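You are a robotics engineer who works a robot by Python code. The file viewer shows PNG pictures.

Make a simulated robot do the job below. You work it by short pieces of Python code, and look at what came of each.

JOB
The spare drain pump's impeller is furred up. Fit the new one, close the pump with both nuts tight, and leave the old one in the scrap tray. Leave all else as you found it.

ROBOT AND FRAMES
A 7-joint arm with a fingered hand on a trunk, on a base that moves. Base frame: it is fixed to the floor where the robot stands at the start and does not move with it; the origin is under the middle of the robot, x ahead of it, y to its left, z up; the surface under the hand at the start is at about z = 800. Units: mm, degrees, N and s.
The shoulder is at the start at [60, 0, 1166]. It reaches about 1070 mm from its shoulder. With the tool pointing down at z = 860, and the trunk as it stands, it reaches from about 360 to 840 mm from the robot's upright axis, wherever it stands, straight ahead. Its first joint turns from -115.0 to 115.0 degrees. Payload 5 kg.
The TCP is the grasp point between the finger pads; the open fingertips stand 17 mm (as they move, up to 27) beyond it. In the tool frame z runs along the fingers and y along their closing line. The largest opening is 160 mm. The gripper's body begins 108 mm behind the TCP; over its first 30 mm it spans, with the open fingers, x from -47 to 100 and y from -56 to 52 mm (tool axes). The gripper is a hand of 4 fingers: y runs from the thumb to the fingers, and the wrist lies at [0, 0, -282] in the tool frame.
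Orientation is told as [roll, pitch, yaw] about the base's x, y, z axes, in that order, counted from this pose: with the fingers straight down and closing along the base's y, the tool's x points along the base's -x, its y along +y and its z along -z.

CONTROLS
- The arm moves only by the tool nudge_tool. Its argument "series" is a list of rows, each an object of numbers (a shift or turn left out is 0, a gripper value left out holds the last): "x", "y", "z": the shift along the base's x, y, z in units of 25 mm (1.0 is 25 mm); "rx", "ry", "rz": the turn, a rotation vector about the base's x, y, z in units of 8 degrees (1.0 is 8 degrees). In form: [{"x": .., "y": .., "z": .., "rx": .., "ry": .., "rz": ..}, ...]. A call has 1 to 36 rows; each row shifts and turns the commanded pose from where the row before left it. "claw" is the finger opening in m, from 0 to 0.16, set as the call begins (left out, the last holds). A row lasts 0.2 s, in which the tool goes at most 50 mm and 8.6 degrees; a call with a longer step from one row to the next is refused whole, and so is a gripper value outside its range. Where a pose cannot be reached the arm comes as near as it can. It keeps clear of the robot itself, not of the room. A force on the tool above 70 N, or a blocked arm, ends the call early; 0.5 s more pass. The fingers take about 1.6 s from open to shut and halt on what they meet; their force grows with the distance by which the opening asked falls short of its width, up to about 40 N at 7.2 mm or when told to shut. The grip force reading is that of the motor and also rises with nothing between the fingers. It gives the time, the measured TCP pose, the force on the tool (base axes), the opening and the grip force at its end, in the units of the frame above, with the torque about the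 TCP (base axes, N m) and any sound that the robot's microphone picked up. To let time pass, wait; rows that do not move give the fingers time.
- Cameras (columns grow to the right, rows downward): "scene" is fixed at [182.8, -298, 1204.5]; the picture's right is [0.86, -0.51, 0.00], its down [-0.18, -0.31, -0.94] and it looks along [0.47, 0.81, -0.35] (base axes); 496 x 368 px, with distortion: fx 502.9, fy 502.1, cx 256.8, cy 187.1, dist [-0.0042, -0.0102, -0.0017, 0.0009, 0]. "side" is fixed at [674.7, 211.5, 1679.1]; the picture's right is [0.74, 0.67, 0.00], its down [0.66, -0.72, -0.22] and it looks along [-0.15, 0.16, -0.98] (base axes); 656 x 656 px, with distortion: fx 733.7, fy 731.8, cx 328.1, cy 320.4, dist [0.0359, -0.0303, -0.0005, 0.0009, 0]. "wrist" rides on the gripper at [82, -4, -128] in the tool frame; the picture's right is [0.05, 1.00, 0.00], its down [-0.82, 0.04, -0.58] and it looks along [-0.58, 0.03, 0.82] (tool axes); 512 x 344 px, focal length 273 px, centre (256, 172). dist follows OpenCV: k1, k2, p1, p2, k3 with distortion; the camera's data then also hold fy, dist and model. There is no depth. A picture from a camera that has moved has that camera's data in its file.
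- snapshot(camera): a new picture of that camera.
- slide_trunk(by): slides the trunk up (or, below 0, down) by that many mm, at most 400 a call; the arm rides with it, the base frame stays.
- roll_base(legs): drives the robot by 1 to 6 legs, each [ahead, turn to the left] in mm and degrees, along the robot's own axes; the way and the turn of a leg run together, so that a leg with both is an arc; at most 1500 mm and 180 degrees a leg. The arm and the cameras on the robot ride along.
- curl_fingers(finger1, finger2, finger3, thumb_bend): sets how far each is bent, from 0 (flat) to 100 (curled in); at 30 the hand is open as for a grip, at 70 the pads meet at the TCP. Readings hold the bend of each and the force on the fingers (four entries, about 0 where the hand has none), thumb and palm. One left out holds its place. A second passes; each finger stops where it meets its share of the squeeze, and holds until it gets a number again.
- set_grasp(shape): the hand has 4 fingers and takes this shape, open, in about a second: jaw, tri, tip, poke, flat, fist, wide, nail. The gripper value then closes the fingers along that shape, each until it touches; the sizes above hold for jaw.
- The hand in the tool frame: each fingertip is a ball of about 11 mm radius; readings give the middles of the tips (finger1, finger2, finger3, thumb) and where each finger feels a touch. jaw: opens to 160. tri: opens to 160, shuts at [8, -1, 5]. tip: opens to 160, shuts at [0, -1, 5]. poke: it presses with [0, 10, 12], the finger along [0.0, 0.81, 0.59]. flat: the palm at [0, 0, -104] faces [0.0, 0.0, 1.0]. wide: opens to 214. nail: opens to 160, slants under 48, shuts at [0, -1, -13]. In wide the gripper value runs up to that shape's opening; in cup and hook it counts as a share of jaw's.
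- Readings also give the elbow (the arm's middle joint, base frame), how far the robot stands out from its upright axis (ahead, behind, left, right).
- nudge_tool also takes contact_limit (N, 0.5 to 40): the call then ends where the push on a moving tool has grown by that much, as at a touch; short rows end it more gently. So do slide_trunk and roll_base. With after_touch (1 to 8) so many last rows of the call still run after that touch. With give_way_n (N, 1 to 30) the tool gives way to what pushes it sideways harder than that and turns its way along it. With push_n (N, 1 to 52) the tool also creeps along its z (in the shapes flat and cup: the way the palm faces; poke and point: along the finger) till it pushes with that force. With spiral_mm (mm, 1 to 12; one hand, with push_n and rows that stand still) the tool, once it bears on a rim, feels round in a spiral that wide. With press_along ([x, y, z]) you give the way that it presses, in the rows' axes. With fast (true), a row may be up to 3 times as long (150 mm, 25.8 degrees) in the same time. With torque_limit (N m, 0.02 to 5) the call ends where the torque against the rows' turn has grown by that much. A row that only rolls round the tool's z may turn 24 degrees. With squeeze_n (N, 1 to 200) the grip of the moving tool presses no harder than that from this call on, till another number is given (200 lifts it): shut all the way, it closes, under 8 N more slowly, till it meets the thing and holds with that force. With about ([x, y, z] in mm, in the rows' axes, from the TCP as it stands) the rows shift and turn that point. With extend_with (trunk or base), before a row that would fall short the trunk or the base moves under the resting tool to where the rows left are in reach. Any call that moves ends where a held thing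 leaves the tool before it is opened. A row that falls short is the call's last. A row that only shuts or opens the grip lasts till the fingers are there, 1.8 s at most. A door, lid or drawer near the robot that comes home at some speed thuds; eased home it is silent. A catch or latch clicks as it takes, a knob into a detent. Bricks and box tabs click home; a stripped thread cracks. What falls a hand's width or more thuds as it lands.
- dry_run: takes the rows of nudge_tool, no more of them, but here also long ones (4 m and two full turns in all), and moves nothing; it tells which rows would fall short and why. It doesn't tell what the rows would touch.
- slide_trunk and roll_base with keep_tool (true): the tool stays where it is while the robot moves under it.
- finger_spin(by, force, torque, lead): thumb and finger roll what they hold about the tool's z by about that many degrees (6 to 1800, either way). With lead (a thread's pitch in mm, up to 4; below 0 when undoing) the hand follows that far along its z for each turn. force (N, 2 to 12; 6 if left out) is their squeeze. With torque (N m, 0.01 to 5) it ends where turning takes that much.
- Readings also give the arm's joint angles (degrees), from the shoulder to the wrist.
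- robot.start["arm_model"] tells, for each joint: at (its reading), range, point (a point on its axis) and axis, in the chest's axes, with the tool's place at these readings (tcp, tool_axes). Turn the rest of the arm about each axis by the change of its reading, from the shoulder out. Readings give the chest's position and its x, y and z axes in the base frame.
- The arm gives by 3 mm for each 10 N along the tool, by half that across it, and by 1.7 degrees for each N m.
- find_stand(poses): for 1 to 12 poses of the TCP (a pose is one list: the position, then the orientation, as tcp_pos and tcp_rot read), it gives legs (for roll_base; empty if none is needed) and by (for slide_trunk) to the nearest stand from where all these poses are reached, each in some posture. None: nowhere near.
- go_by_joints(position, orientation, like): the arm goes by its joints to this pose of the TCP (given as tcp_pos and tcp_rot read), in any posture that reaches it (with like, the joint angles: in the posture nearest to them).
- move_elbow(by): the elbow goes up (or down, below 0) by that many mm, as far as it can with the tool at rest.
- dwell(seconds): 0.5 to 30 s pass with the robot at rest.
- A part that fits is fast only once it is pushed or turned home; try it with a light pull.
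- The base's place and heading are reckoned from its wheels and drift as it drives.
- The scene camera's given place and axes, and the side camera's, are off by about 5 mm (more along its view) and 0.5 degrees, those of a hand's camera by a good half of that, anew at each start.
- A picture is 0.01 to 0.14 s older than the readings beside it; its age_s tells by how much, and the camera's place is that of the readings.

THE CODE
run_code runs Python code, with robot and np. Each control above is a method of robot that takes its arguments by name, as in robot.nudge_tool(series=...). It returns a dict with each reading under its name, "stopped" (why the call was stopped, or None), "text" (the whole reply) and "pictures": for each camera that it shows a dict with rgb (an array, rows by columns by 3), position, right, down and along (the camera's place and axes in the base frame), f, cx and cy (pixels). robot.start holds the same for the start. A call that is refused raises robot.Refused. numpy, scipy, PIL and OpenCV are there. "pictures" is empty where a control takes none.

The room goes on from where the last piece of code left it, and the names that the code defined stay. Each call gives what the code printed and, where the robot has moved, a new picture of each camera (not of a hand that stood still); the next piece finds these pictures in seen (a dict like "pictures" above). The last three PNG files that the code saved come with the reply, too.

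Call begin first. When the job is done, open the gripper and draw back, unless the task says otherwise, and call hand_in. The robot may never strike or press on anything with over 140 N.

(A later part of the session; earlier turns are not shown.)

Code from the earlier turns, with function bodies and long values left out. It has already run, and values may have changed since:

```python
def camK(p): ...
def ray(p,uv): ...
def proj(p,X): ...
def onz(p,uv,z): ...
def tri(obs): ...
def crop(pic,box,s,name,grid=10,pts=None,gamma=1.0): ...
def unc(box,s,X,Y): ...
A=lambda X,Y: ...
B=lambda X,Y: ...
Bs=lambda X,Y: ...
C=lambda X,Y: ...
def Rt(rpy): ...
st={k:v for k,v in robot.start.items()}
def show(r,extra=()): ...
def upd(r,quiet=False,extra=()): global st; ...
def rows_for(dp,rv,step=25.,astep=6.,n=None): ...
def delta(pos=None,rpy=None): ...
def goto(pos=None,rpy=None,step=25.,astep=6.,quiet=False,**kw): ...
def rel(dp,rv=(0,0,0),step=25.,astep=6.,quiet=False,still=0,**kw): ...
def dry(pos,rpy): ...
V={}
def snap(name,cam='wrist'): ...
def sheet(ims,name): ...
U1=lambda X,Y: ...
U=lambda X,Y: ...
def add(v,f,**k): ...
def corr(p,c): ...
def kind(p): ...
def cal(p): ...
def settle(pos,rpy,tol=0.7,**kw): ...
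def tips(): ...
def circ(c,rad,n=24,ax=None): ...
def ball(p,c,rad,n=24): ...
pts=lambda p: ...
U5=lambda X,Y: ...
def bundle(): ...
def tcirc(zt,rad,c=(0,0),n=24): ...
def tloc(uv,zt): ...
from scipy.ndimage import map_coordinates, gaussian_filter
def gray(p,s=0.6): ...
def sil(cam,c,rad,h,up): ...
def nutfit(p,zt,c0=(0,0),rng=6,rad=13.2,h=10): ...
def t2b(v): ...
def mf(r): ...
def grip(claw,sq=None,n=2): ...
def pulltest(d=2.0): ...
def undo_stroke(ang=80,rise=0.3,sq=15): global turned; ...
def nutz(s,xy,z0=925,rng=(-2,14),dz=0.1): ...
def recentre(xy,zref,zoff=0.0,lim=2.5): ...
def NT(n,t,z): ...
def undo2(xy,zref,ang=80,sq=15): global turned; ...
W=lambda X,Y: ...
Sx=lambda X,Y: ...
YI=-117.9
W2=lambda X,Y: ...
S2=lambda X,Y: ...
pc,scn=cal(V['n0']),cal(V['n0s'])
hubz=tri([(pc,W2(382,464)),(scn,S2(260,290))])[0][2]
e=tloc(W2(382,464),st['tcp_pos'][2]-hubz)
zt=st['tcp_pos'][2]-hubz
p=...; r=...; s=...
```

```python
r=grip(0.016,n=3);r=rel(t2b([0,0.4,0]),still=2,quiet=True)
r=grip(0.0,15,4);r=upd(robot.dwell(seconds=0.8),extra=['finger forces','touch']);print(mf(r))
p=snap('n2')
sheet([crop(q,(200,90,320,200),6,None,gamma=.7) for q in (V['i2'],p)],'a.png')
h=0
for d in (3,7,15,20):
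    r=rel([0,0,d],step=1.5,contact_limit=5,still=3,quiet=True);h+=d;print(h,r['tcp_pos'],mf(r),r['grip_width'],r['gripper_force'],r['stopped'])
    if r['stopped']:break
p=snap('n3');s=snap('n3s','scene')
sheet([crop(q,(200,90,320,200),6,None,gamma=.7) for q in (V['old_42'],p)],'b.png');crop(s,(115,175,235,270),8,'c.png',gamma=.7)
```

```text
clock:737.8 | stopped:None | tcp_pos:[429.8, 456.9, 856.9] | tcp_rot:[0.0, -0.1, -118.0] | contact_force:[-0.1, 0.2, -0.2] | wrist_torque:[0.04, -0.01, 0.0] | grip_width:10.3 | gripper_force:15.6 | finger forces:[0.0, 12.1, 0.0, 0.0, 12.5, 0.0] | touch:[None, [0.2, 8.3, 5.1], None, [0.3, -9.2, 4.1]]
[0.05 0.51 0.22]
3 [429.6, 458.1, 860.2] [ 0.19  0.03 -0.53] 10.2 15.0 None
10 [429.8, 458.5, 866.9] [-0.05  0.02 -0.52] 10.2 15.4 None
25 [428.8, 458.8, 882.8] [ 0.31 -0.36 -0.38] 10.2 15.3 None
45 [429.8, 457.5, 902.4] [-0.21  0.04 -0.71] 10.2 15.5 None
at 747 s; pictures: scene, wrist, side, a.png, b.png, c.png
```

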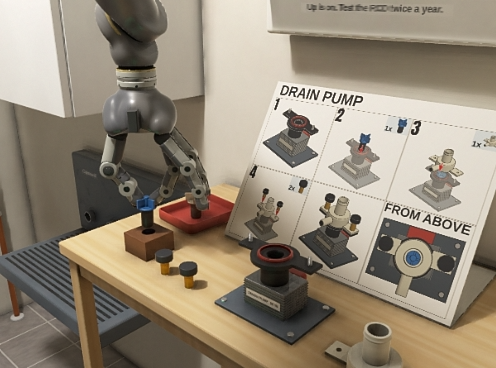

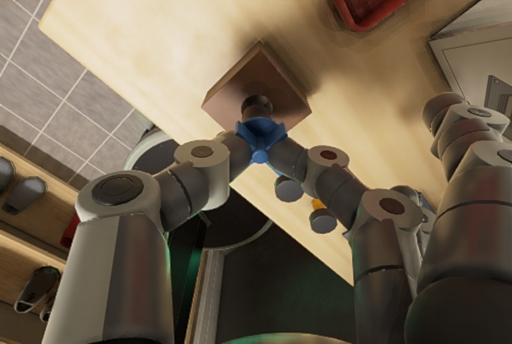

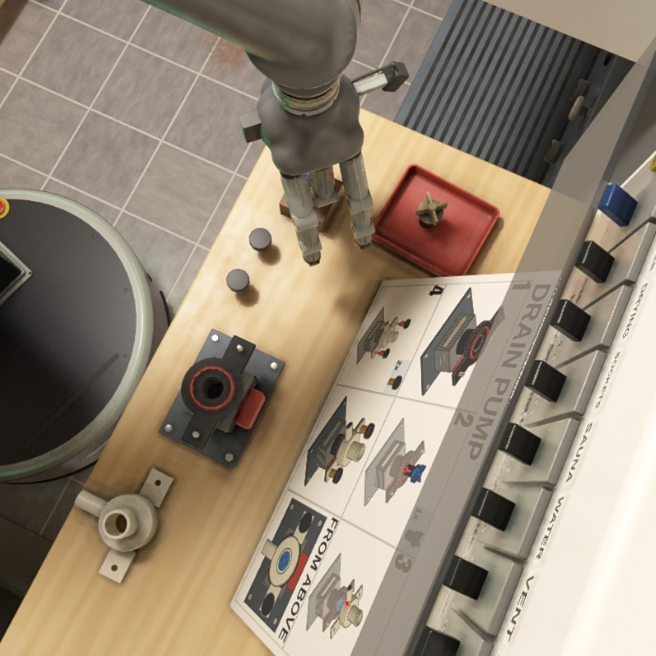

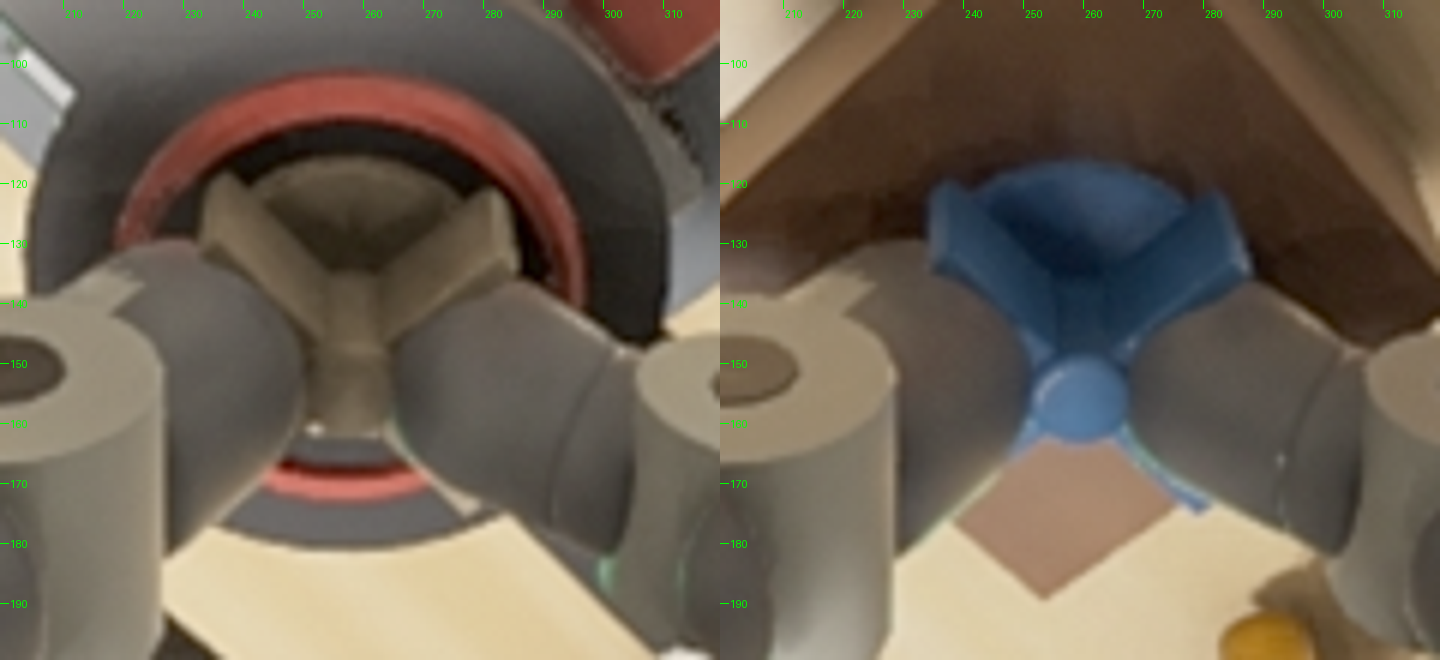

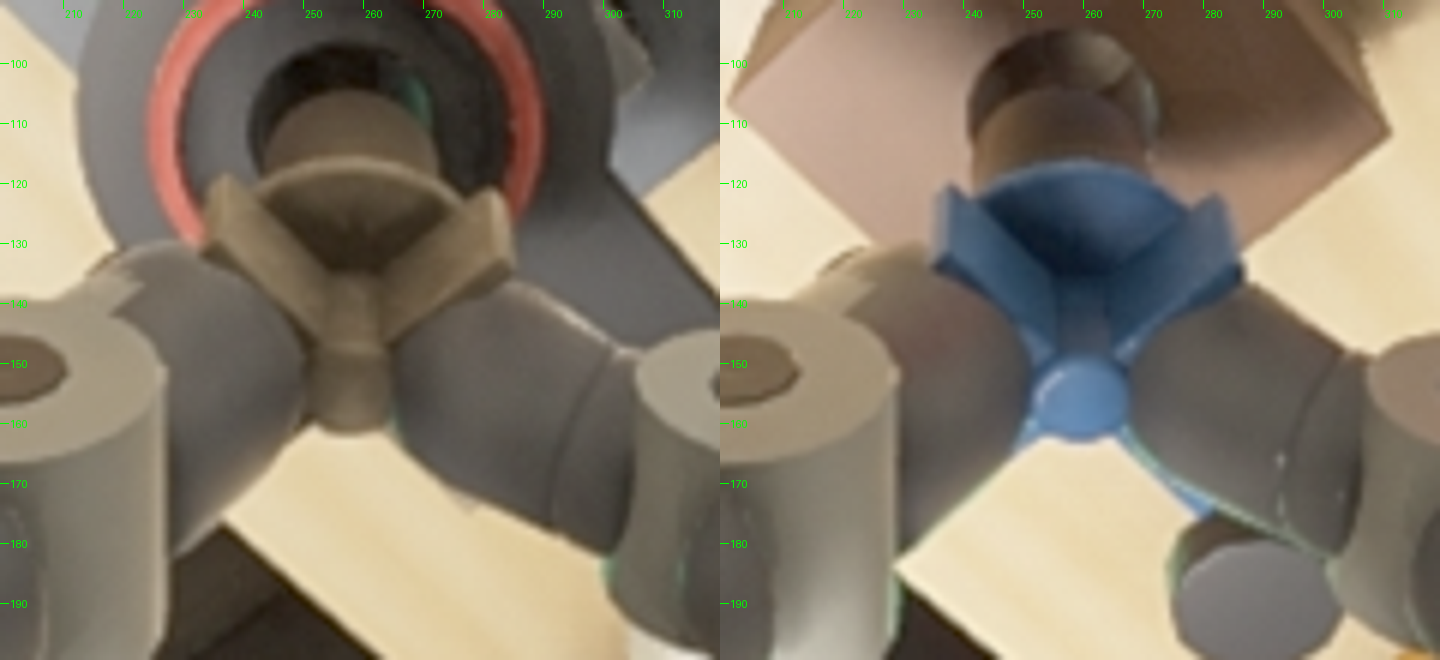

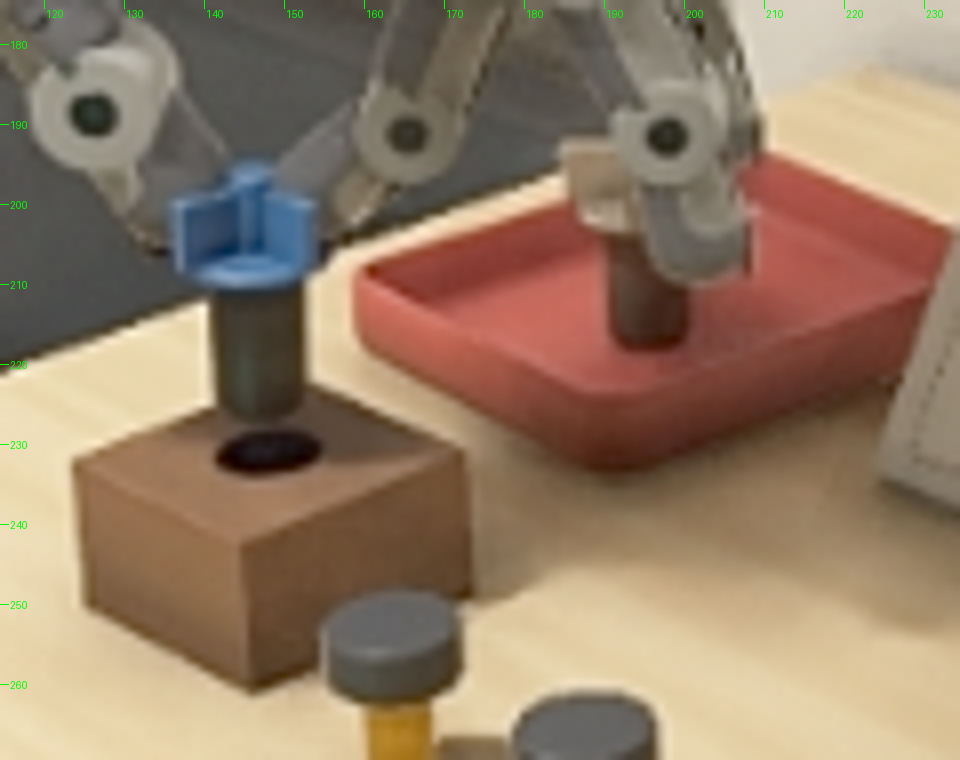

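```python
r=goto([430,457,985],step=12)
r=goto([520,204.3,985],[0,0,YI],step=12)
r=goto([520,204.3,950],step=6);r=rel([0,0,0],still=3)
p=snap('n4');s=snap('n4s','scene')
sheet([crop(q,(210,70,310,170),7,None,gamma=.6) for q in (V['old_42'],p)],'a.png');sheet([crop(q,(245,200,305,270),11,None,gamma=.6) for q in (V['old_42s'],s)],'b.png')
```

```text
clock:749.0 | stopped:None | tcp_pos:[429.8, 457.0, 985.2] | tcp_rot:[0.0, 0.0, -118.0] | contact_force:[0.8, -1.1, -0.7] | wrist_torque:[0.01, 0.01, -0.01] | grip_width:10.4 | gripper_force:15.0
clock:754.1 | stopped:None | tcp_pos:[518.8, 203.5, 984.7] | tcp_rot:[0.0, -0.1, -118.0] | contact_force:[-0.3, -0.1, -0.4] | wrist_torque:[-0.03, 0.0, 0.03] | grip_width:10.4 | gripper_force:15.4
clock:755.8 | stopped:None | tcp_pos:[519.9, 204.6, 950.1] | tcp_rot:[0.0, -0.1, -118.0] | contact_force:[-0.4, -0.1, -0.4] | wrist_torque:[0.02, 0.0, 0.0] | grip_width:10.4 | gripper_force:14.8
clock:756.6 | stopped:None | tcp_pos:[520.1, 204.8, 950.1] | tcp_rot:[0.0, -0.1, -118.0] | contact_force:[0.1, 0.9, -1.4] | wrist_torque:[0.02, 0.0, 0.0] | grip_width:10.4 | gripper_force:14.6
at 757 s; pictures: scene, wrist, side, a.png, b.png
```

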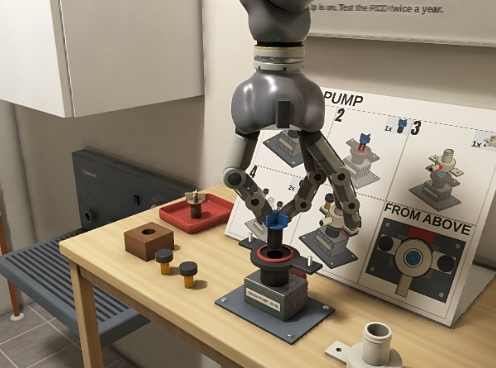

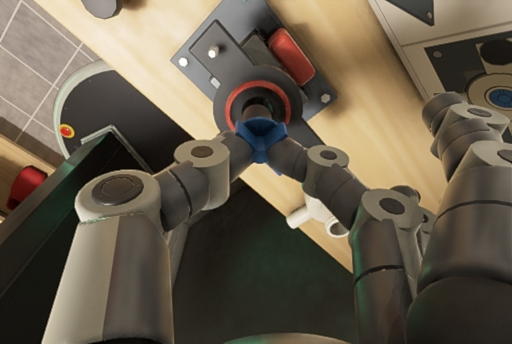

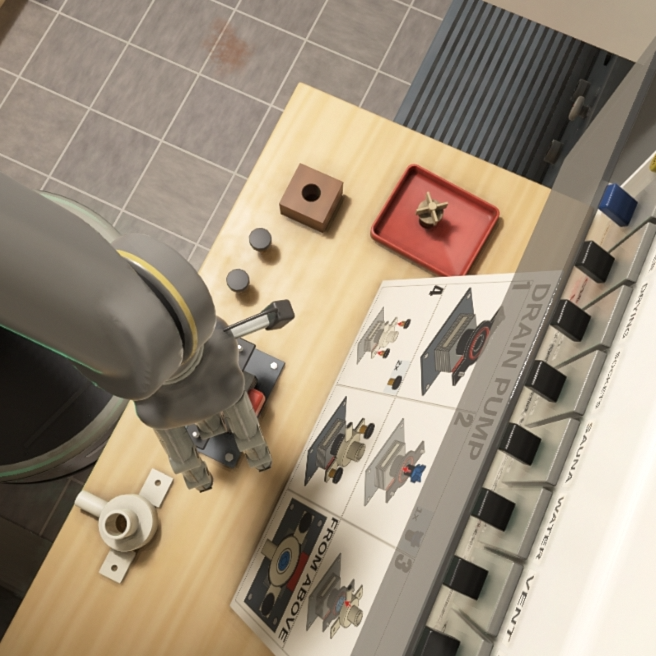

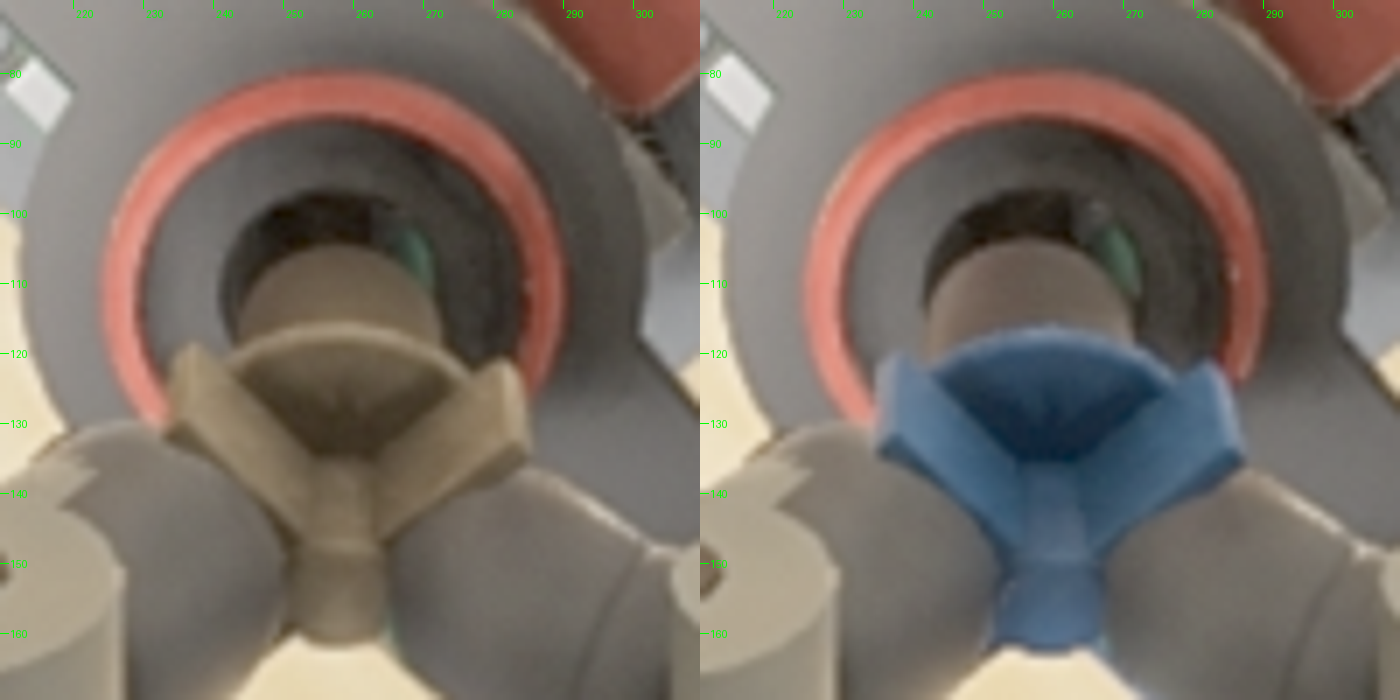

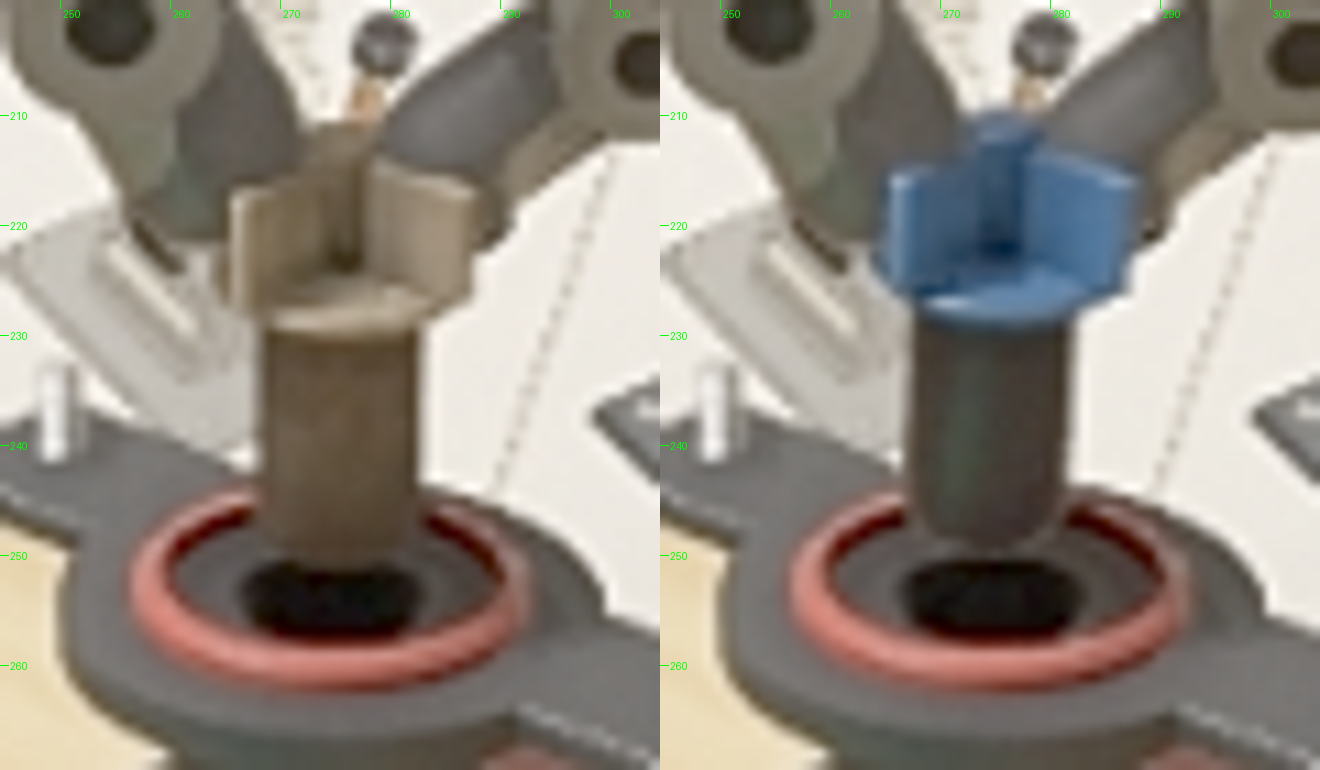

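```python
r=rel(t2b([0,0.5,0]),quiet=True)
ims=[]
for d in (8,8,10,10):
    r=rel([0,0,-d],step=0.8,contact_limit=2.5,quiet=True);stp=r['stopped'];r=upd(robot.dwell(seconds=0.5),quiet=True);print(r['tcp_pos'],mf(r),r['grip_width'],r['gripper_force'],stp)
    ims.append(crop(snap('t','scene'),(245,205,305,270),6,None,gamma=.6))
    if stp:break
sheet(ims,'b.png');crop(snap('t'),(200,90,320,200),6,'a.png',gamma=.6)
```

```text
[522.0, 204.4, 942.5] [-0.34 -0.06 -0.49] 10.4 14.9 None
[519.9, 205.3, 935.1] [-0.09  0.35 -0.65] 10.5 14.7 None
[519.1, 204.3, 924.6] [-0.23 -0.16 -0.5 ] 10.5 15.2 None
[521.7, 203.8, 912.7] [-0.15 -0.38 -0.47] 10.5 14.7 None
at 770 s; pictures: scene, wrist, side, b.png, a.png
```

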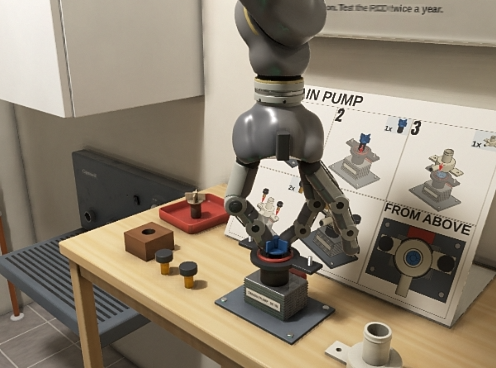

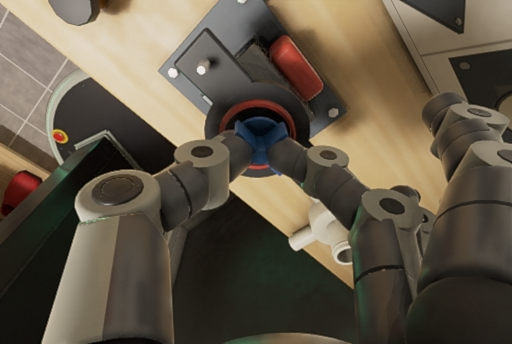

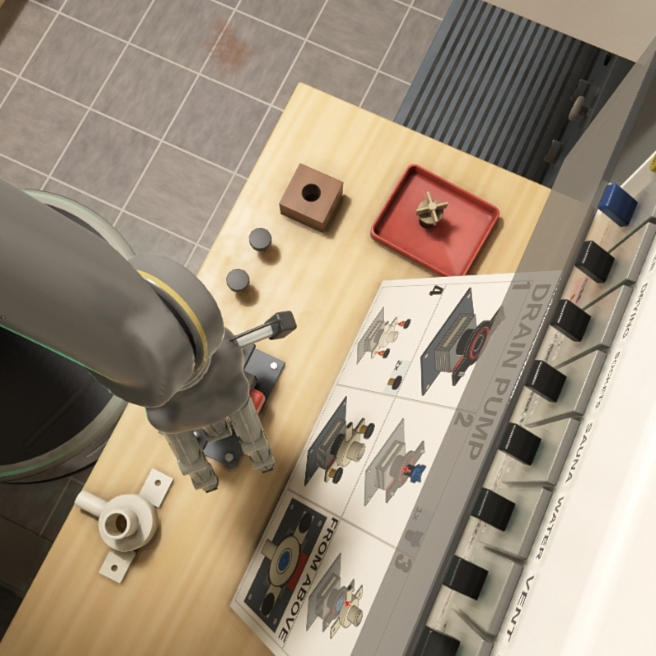

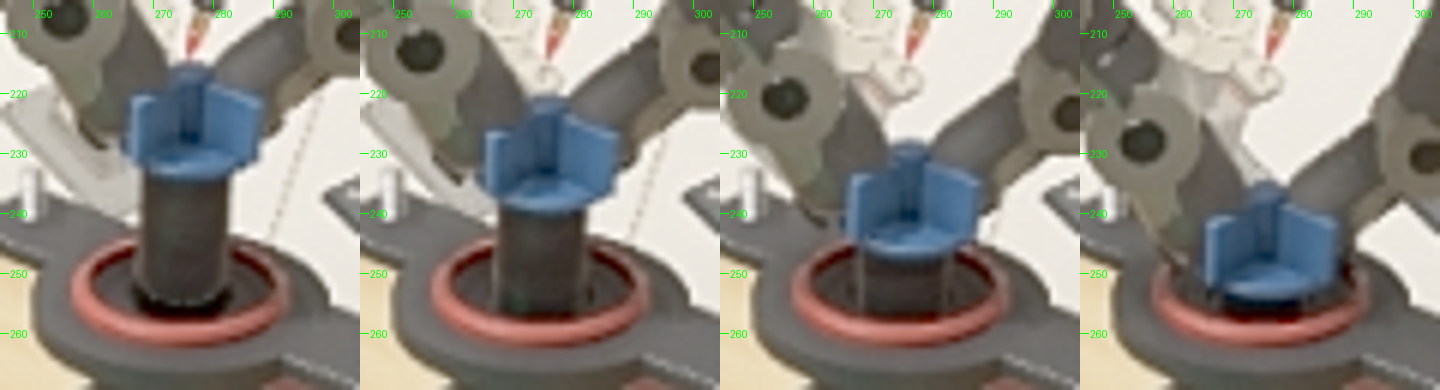

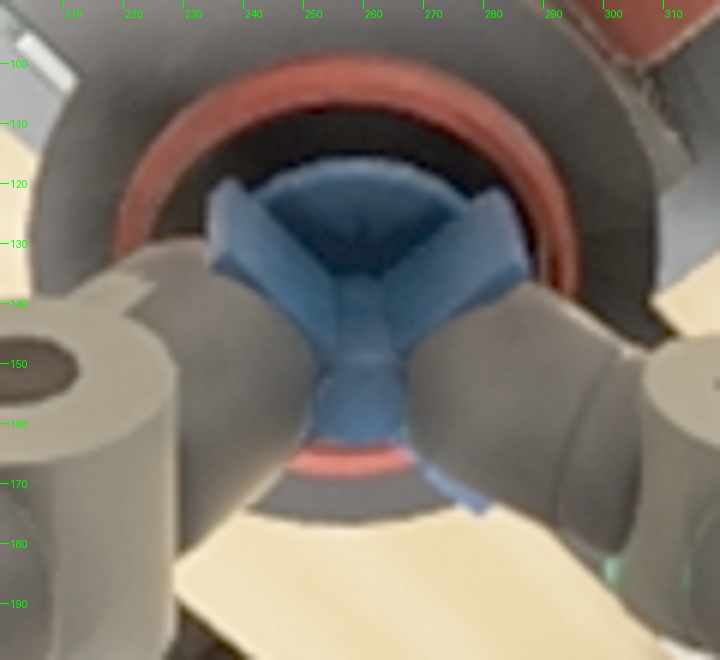

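```python
r=rel([0,0,-8],step=0.5,contact_limit=2);print(r.get('touch'));r=upd(robot.dwell(seconds=0.5));print(mf(r))
r=rel([0,0,0.4],quiet=True)
r=grip(0.0145,n=4);show(r,['touch'])
r=rel([0,0,4],step=1,still=1);grip(0.03,n=3)
r=rel([0,0,35],step=5,still=2)
p=snap('n5');s=snap('n5s','scene')
sheet([crop(q,(245,220,305,275),11,None,gamma=.6) for q in (V['i0s'],s)],'b.png');crop(p,(200,60,320,170),7,'a.png',gamma=.6)
```

```text
clock:773.3 | stopped:stopped in row 16: the force on the tool changed by as much as was asked; the commanded pose now lies on the row's line, as far along as the tool got | tcp_pos:[520.1, 203.8, 906.9] | tcp_rot:[0.0, -0.1, -118.0] | contact_force:[0.3, -1.2, 0.3] | wrist_torque:[0.02, -0.01, 0.0] | grip_width:10.0 | gripper_force:15.0
[None, [0.1, 6.5, 5.0], None, [0.5, -9.8, 4.4]]
clock:773.8 | stopped:None | tcp_pos:[520.1, 203.8, 906.9] | tcp_rot:[0.0, -0.1, -118.0] | contact_force:[0.1, -0.7, -0.7] | wrist_torque:[0.02, -0.01, -0.02] | grip_width:10.0 | gripper_force:14.8
[ 0.   -0.8   0.37]
clock:775.9 | stopped:None | tcp_pos:[520.7, 204.9, 906.7] | tcp_rot:[0.0, -0.1, -118.0] | contact_force:[1.3, -1.7, 0.0] | wrist_torque:[-0.03, -0.02, -0.02] | grip_width:14.3 | gripper_force:0.1 | touch:[None, [-1.4, 9.4, 5.1], None, [4.7, -16.3, 11.5]]
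clock:777.0 | stopped:None | tcp_pos:[520.0, 204.7, 911.5] | tcp_rot:[0.0, -0.1, -118.0] | contact_force:[0.4, -0.6, -1.2] | wrist_torque:[0.0, -0.01, 0.0] | grip_width:14.8 | gripper_force:0.0
clock:780.1 | stopped:None | tcp_pos:[520.3, 203.7, 944.6] | tcp_rot:[0.0, -0.1, -118.0] | contact_force:[-0.2, 0.1, -0.6] | wrist_torque:[0.02, -0.01, -0.01] | grip_width:30.0 | gripper_force:0.2
at 780 s; pictures: scene, wrist, side, b.png, a.png
```

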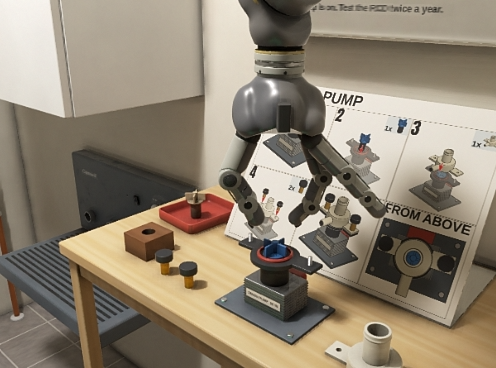

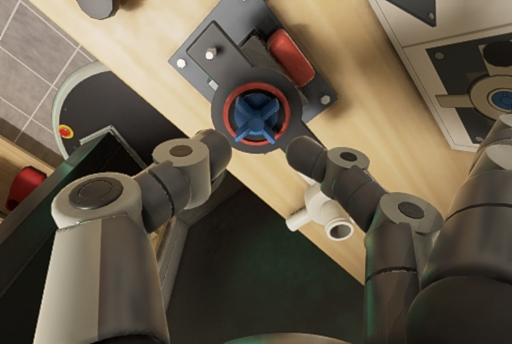

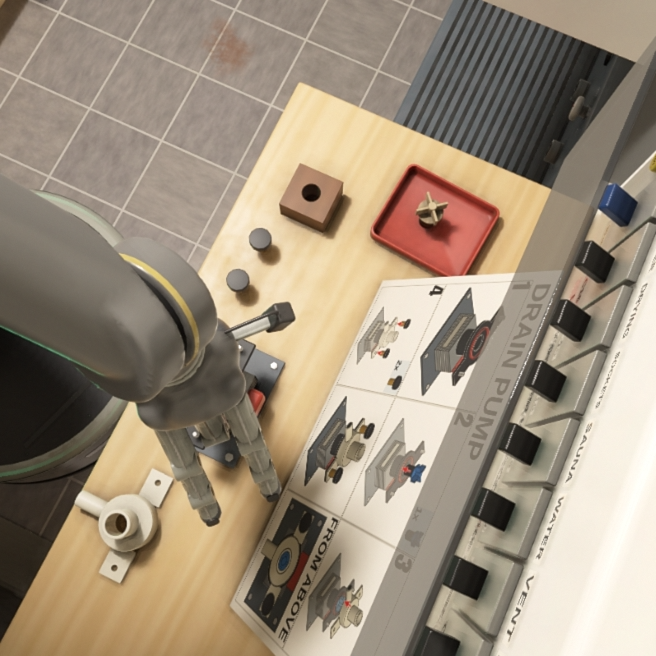

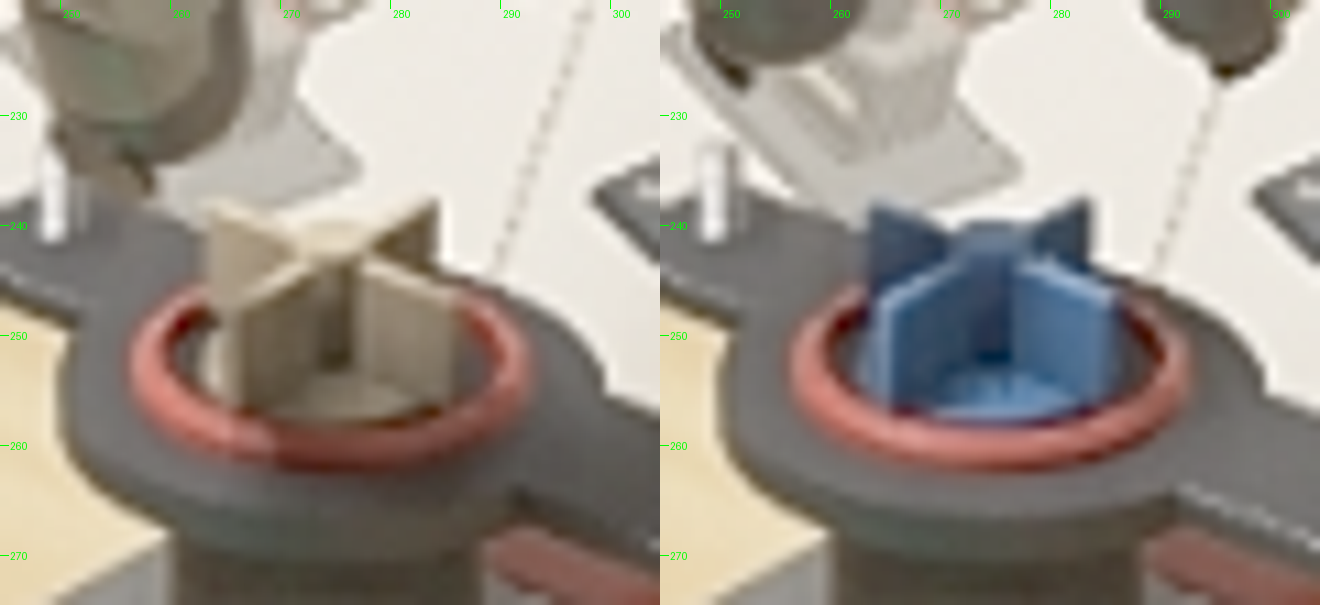

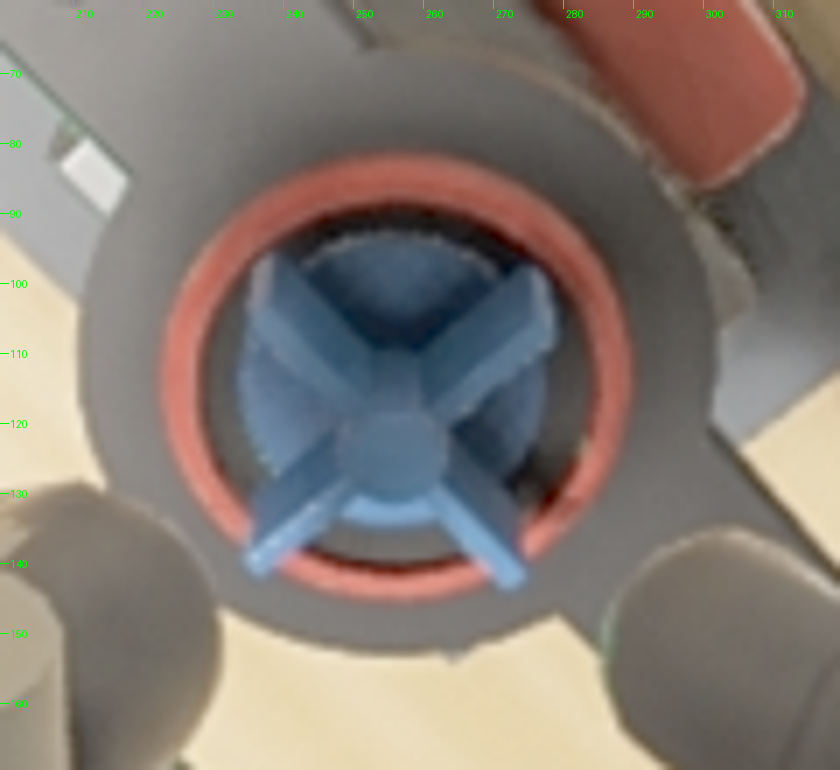

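```python
r=rel([0,0,25],step=12,claw=0.05)
r=goto([544.2,30.1,970],[0,0,-72.3],step=18,astep=6)
r=goto([544.2,30.1,890],[0,0,-72.3],step=12);r=rel([0,0,0],still=2)
def ringfit(p,zt,c0=(0,0),rng=5,rad=11.7):
    g=np.log(gray(p)+10);f=lambda q:map_coordinates(g,[q[:,1],q[:,0]],order=1)
    def score(x,y): return np.clip(f(tcirc(zt,rad+.7,(x,y),48))-f(tcirc(zt,rad-.7,(x,y),48)),-.1,.4).mean()
    best=max((score(x,y),x,y) for x in c0[0]+np.arange(-rng,rng+.1,.5) for y in c0[1]+np.arange(-rng,rng+.1,.5))
    best=max((score(x,y),x,y) for x in best[1]+np.arange(-.5,.55,.1) for y in best[2]+np.arange(-.5,.55,.1))
    return np.array([best[1],best[2],zt]),round(best[0],2)
print(ringfit(V['cov_open'],-8.7),ringfit(V['cov_table'],-8.7),ringfit(V['cov_grip'],-8.7))
p=snap('t');e,q=ringfit(p,st['tcp_pos'][2]-862.3);print(e,q)
r=rel(t2b([e[0],e[1],0]),quiet=True)
r=rel([0,0,853.6-st['tcp_pos'][2]],step=4,contact_limit=4);r=upd(robot.dwell(seconds=0.5))
p=snap('t');print(ringfit(p,-8.7))
sheet([crop(q,(170,0,340,220),4,None) for q in (V['cov_table'],p)],'a.png')
```

```text
clock:781.2 | stopped:None | tcp_pos:[521.8, 205.1, 969.9] | tcp_rot:[0.0, -0.1, -118.1] | contact_force:[0.2, 0.3, 0.8] | wrist_torque:[-0.02, 0.04, 0.01] | grip_width:49.3 | gripper_force:0.0
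clock:783.6 | stopped:None | tcp_pos:[541.6, 29.9, 971.5] | tcp_rot:[-0.2, 0.3, -71.6] | contact_force:[-0.6, -0.6, -0.6] | wrist_torque:[-0.04, -0.02, 0.02] | grip_width:49.3 | gripper_force:0.2
clock:785.3 | stopped:None | tcp_pos:[545.1, 28.9, 888.9] | tcp_rot:[-0.1, -0.1, -72.6] | contact_force:[-0.5, -0.1, -0.8] | wrist_torque:[0.01, 0.0, -0.02] | grip_width:49.5 | gripper_force:0.1
clock:785.9 | stopped:None | tcp_pos:[544.9, 29.0, 889.3] | tcp_rot:[0.0, -0.2, -72.6] | contact_force:[-0.1, -0.1, 0.2] | wrist_torque:[0.02, 0.0, 0.0] | grip_width:49.5 | gripper_force:0.2
(array([-0.8,  0.8, -8.7]), np.float64(0.33)) (array([-1.7, -0.8, -8.7]), np.float64(0.4)) (array([-1.4, -0.1, -8.7]), np.float64(0.32))
[ 0.1 -1.8 27. ] 0.39
clock:788.5 | stopped:None | tcp_pos:[543.3, 29.2, 852.7] | tcp_rot:[-0.1, -0.2, -72.6] | contact_force:[0.7, 0.3, 0.0] | wrist_torque:[0.03, -0.02, -0.02] | grip_width:49.5 | gripper_force:0.0
clock:789.0 | stopped:None | tcp_pos:[543.2, 29.2, 853.1] | tcp_rot:[0.0, -0.2, -72.6] | contact_force:[0.0, 0.6, -0.3] | wrist_torque:[0.01, -0.01, -0.02] | grip_width:49.5 | gripper_force:0.0
(array([-1.3,  0.4, -8.7]), np.float64(0.4))
at 789 s; pictures: scene, wrist, side, a.png
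```

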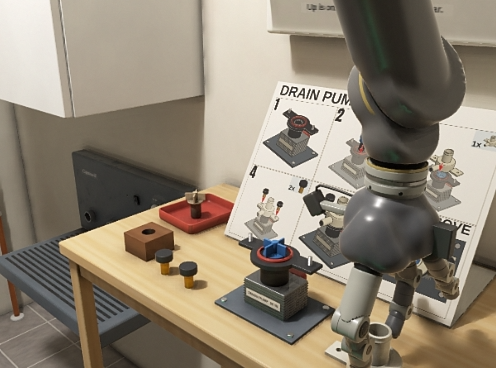

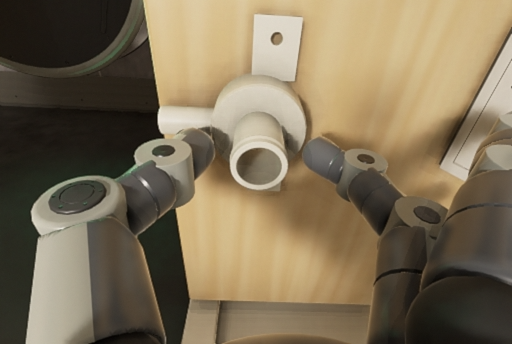

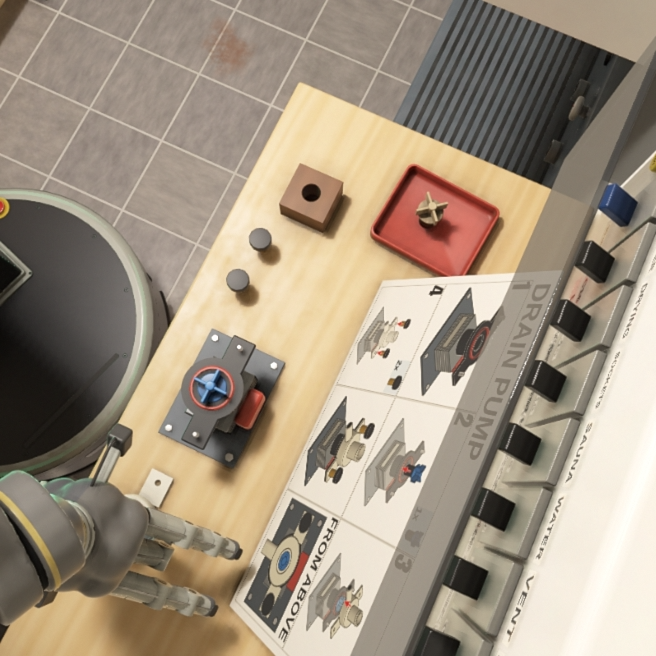

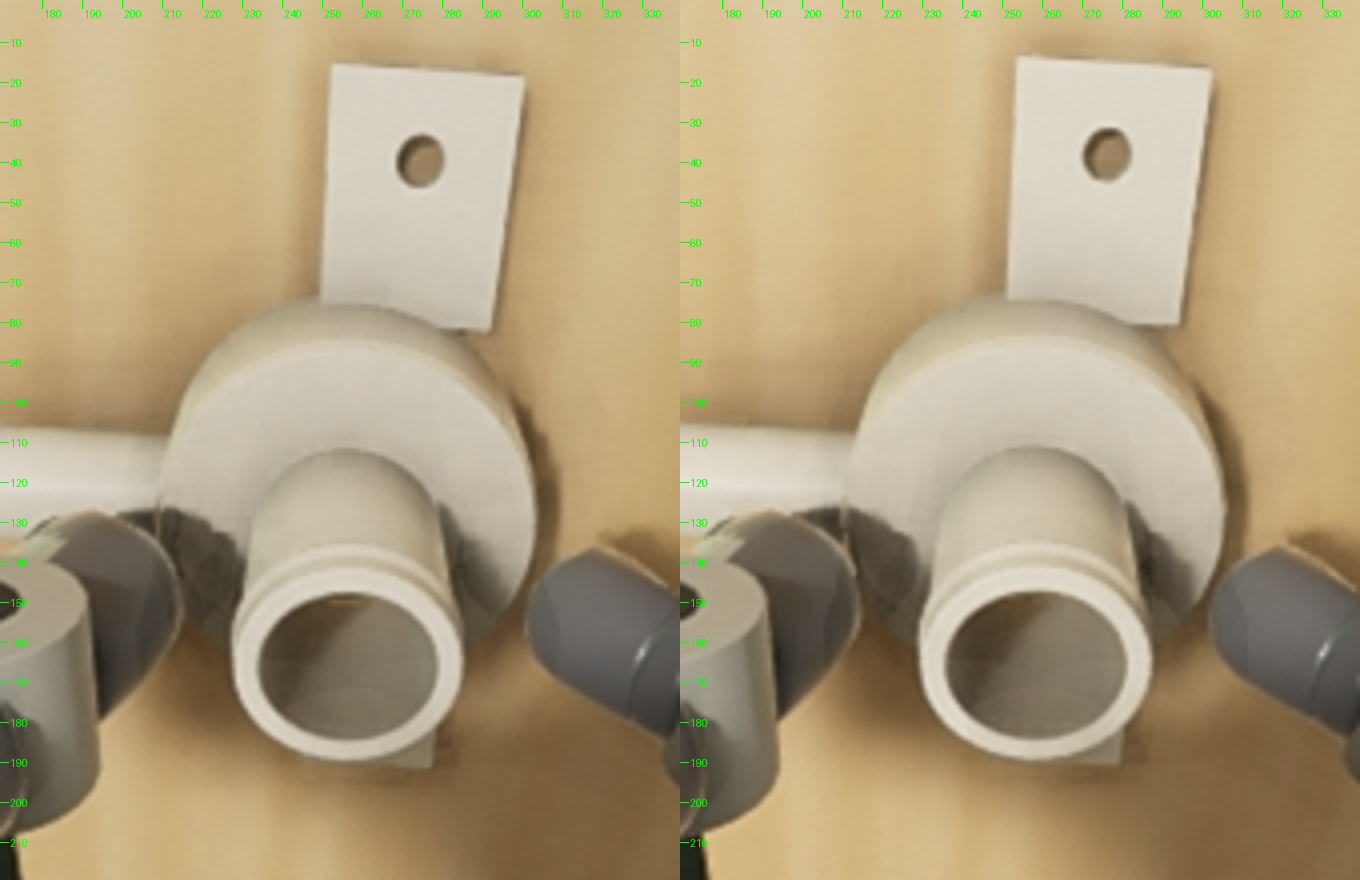

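```python
r=rel(t2b([0,0.4,0])+[0,0,0.3],quiet=True,still=1)
r=grip(0.0,25,4);r=upd(robot.dwell(seconds=0.6),extra=['finger forces','touch']);print(mf(r))
r=rel([0,0,10],step=2,contact_limit=6)
r=goto([544,30,995],step=12)
r=goto([520.3,203.6,995],[0.1,0.1,-72.3],step=10)
r=goto([520.3,203.6,966],step=4,contact_limit=3);r=upd(robot.dwell(seconds=0.5))
p=snap('cb24');s=snap('cb24s','scene')
sheet([crop(q,(190,0,330,200),5,None) for q in (V['cov_24'],p)],'a.png');sheet([crop(q,(230,185,330,280),7,None,gamma=.7) for q in (V['cov_24s'],s)],'b.png')
```

```text
clock:792.5 | stopped:None | tcp_pos:[543.6, 28.3, 854.5] | tcp_rot:[0.0, -0.2, -72.6] | contact_force:[-0.7, -0.3, -1.0] | wrist_torque:[0.02, 0.0, 0.01] | grip_width:23.7 | gripper_force:25.0 | finger forces:[0.1, 21.8, 0.0, 0.0, 21.8, 0.1] | touch:[None, [0.4, 14.2, 5.9], None, [0.0, -14.6, 5.0]]
[-0.04  0.55  0.11]
clock:793.8 | stopped:None | tcp_pos:[544.1, 29.8, 863.6] | tcp_rot:[0.0, -0.2, -72.6] | contact_force:[0.5, -0.2, -0.7] | wrist_torque:[-0.01, -0.03, 0.03] | grip_width:23.7 | gripper_force:25.0
clock:796.5 | stopped:None | tcp_pos:[543.1, 29.4, 994.2] | tcp_rot:[0.0, -0.2, -72.6] | contact_force:[0.7, -0.5, -0.6] | wrist_torque:[-0.01, 0.02, 0.01] | grip_width:23.7 | gripper_force:25.5
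clock:800.5 | stopped:None | tcp_pos:[520.4, 203.9, 993.8] | tcp_rot:[0.1, -0.1, -72.4] | contact_force:[-0.4, -0.3, -0.6] | wrist_torque:[0.01, 0.02, 0.0] | grip_width:23.7 | gripper_force:25.5
clock:802.3 | stopped:None | tcp_pos:[521.1, 203.3, 966.6] | tcp_rot:[0.1, -0.1, -72.4] | contact_force:[0.5, -1.0, -0.7] | wrist_torque:[0.01, 0.01, -0.04] | grip_width:23.7 | gripper_force:24.7
clock:802.8 | stopped:None | tcp_pos:[521.0, 203.4, 967.0] | tcp_rot:[0.1, -0.1, -72.4] | contact_force:[-0.2, -0.4, -1.2] | wrist_torque:[-0.01, 0.0, -0.03] | grip_width:23.7 | gripper_force:24.7
at 803 s; pictures: scene, wrist, side, a.png, b.png
```

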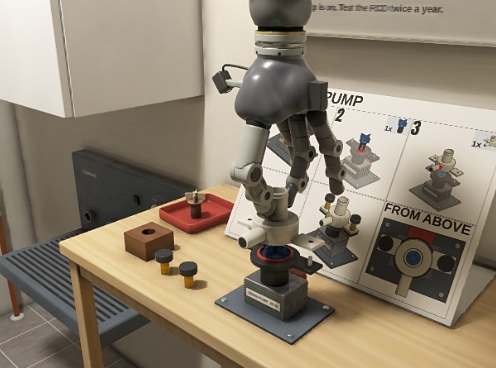

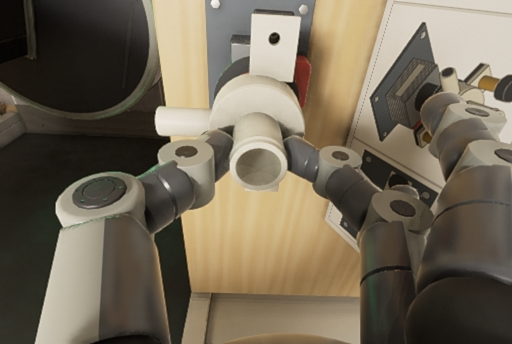

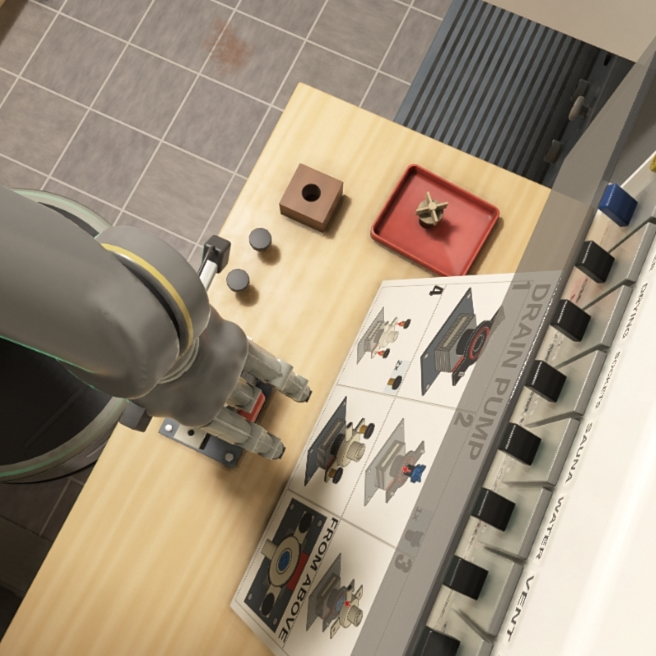

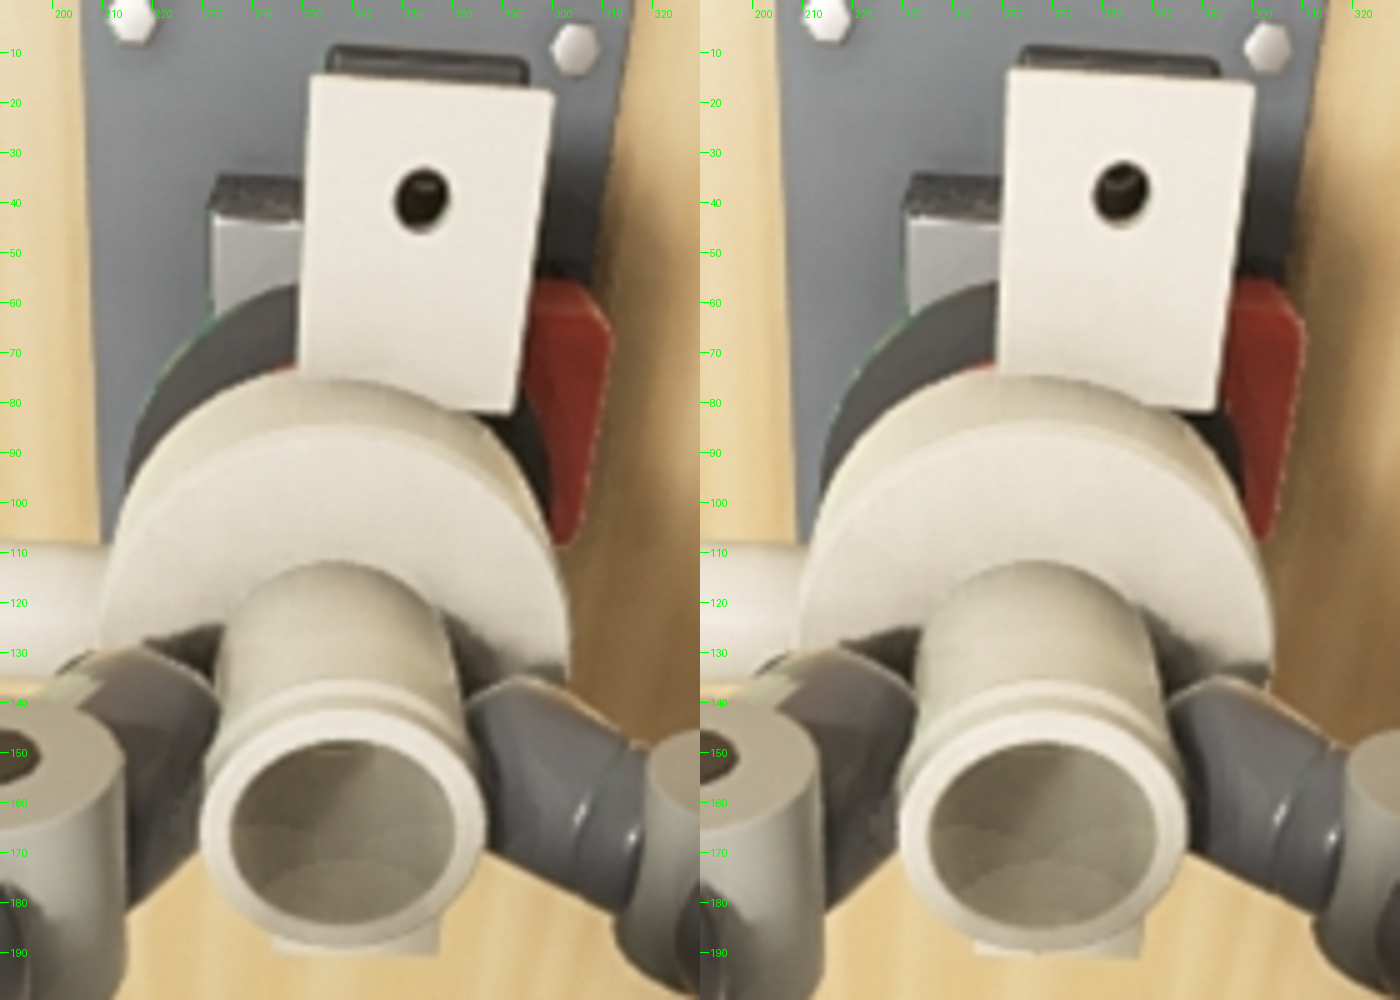

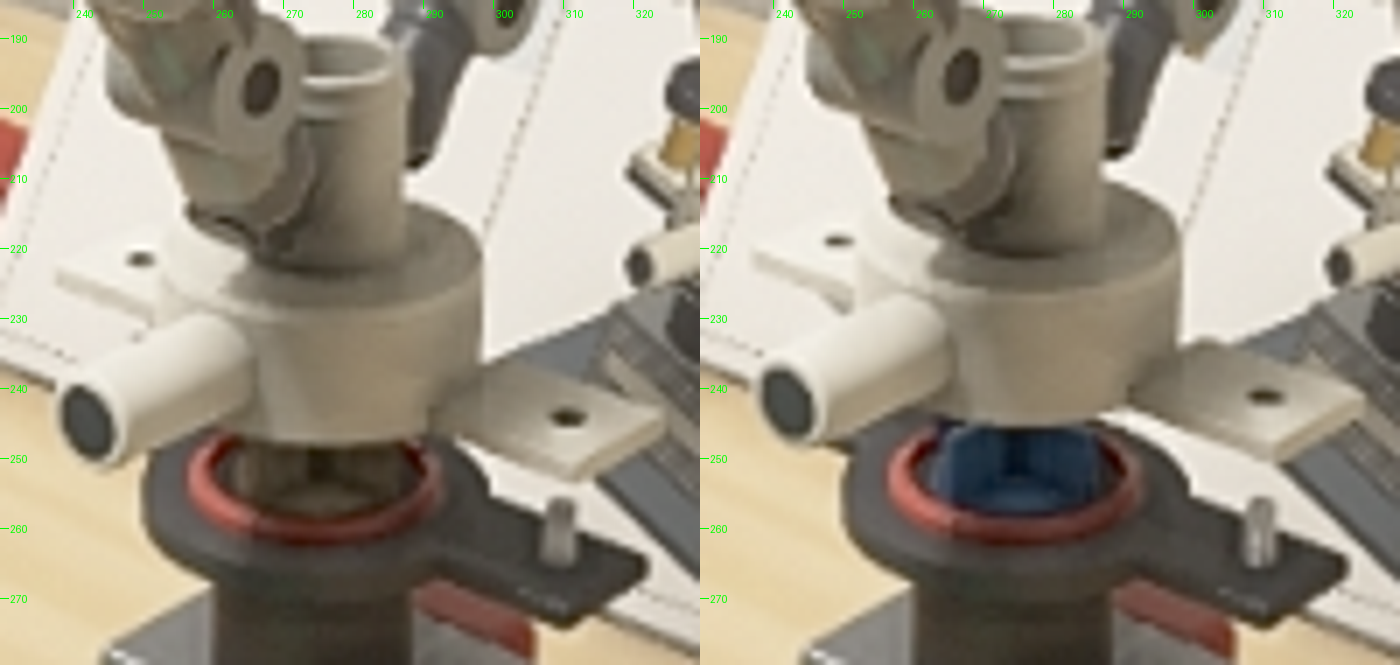

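```python
r=rel(t2b([-0.5,-0.5,0]),quiet=True)
r=rel([0,0,-12.5],step=1,contact_limit=2.5);r=upd(robot.dwell(seconds=0.5));print(mf(r))
p=snap('cb14');s=snap('cb14s','scene')
sheet([crop(q,(220,0,320,100),7,None) for q in (V['cov_14'],p)],'a.png');sheet([crop(q,(230,205,330,280),7,None,gamma=.7) for q in (V['cov_14s'],s)],'b.png')
```

```text
clock:806.1 | stopped:None | tcp_pos:[520.5, 203.2, 953.4] | tcp_rot:[0.1, -0.1, -72.4] | contact_force:[-0.1, -0.1, -1.3] | wrist_torque:[0.01, -0.02, -0.01] | grip_width:23.7 | gripper_force:25.3
clock:806.6 | stopped:None | tcp_pos:[520.5, 203.2, 953.4] | tcp_rot:[0.1, -0.1, -72.4] | contact_force:[0.0, 1.5, -1.1] | wrist_torque:[-0.05, 0.03, 0.02] | grip_width:23.7 | gripper_force:24.7
[ 0.1  -0.16 -0.78]
at 807 s; pictures: scene, wrist, side, a.png, b.png
```

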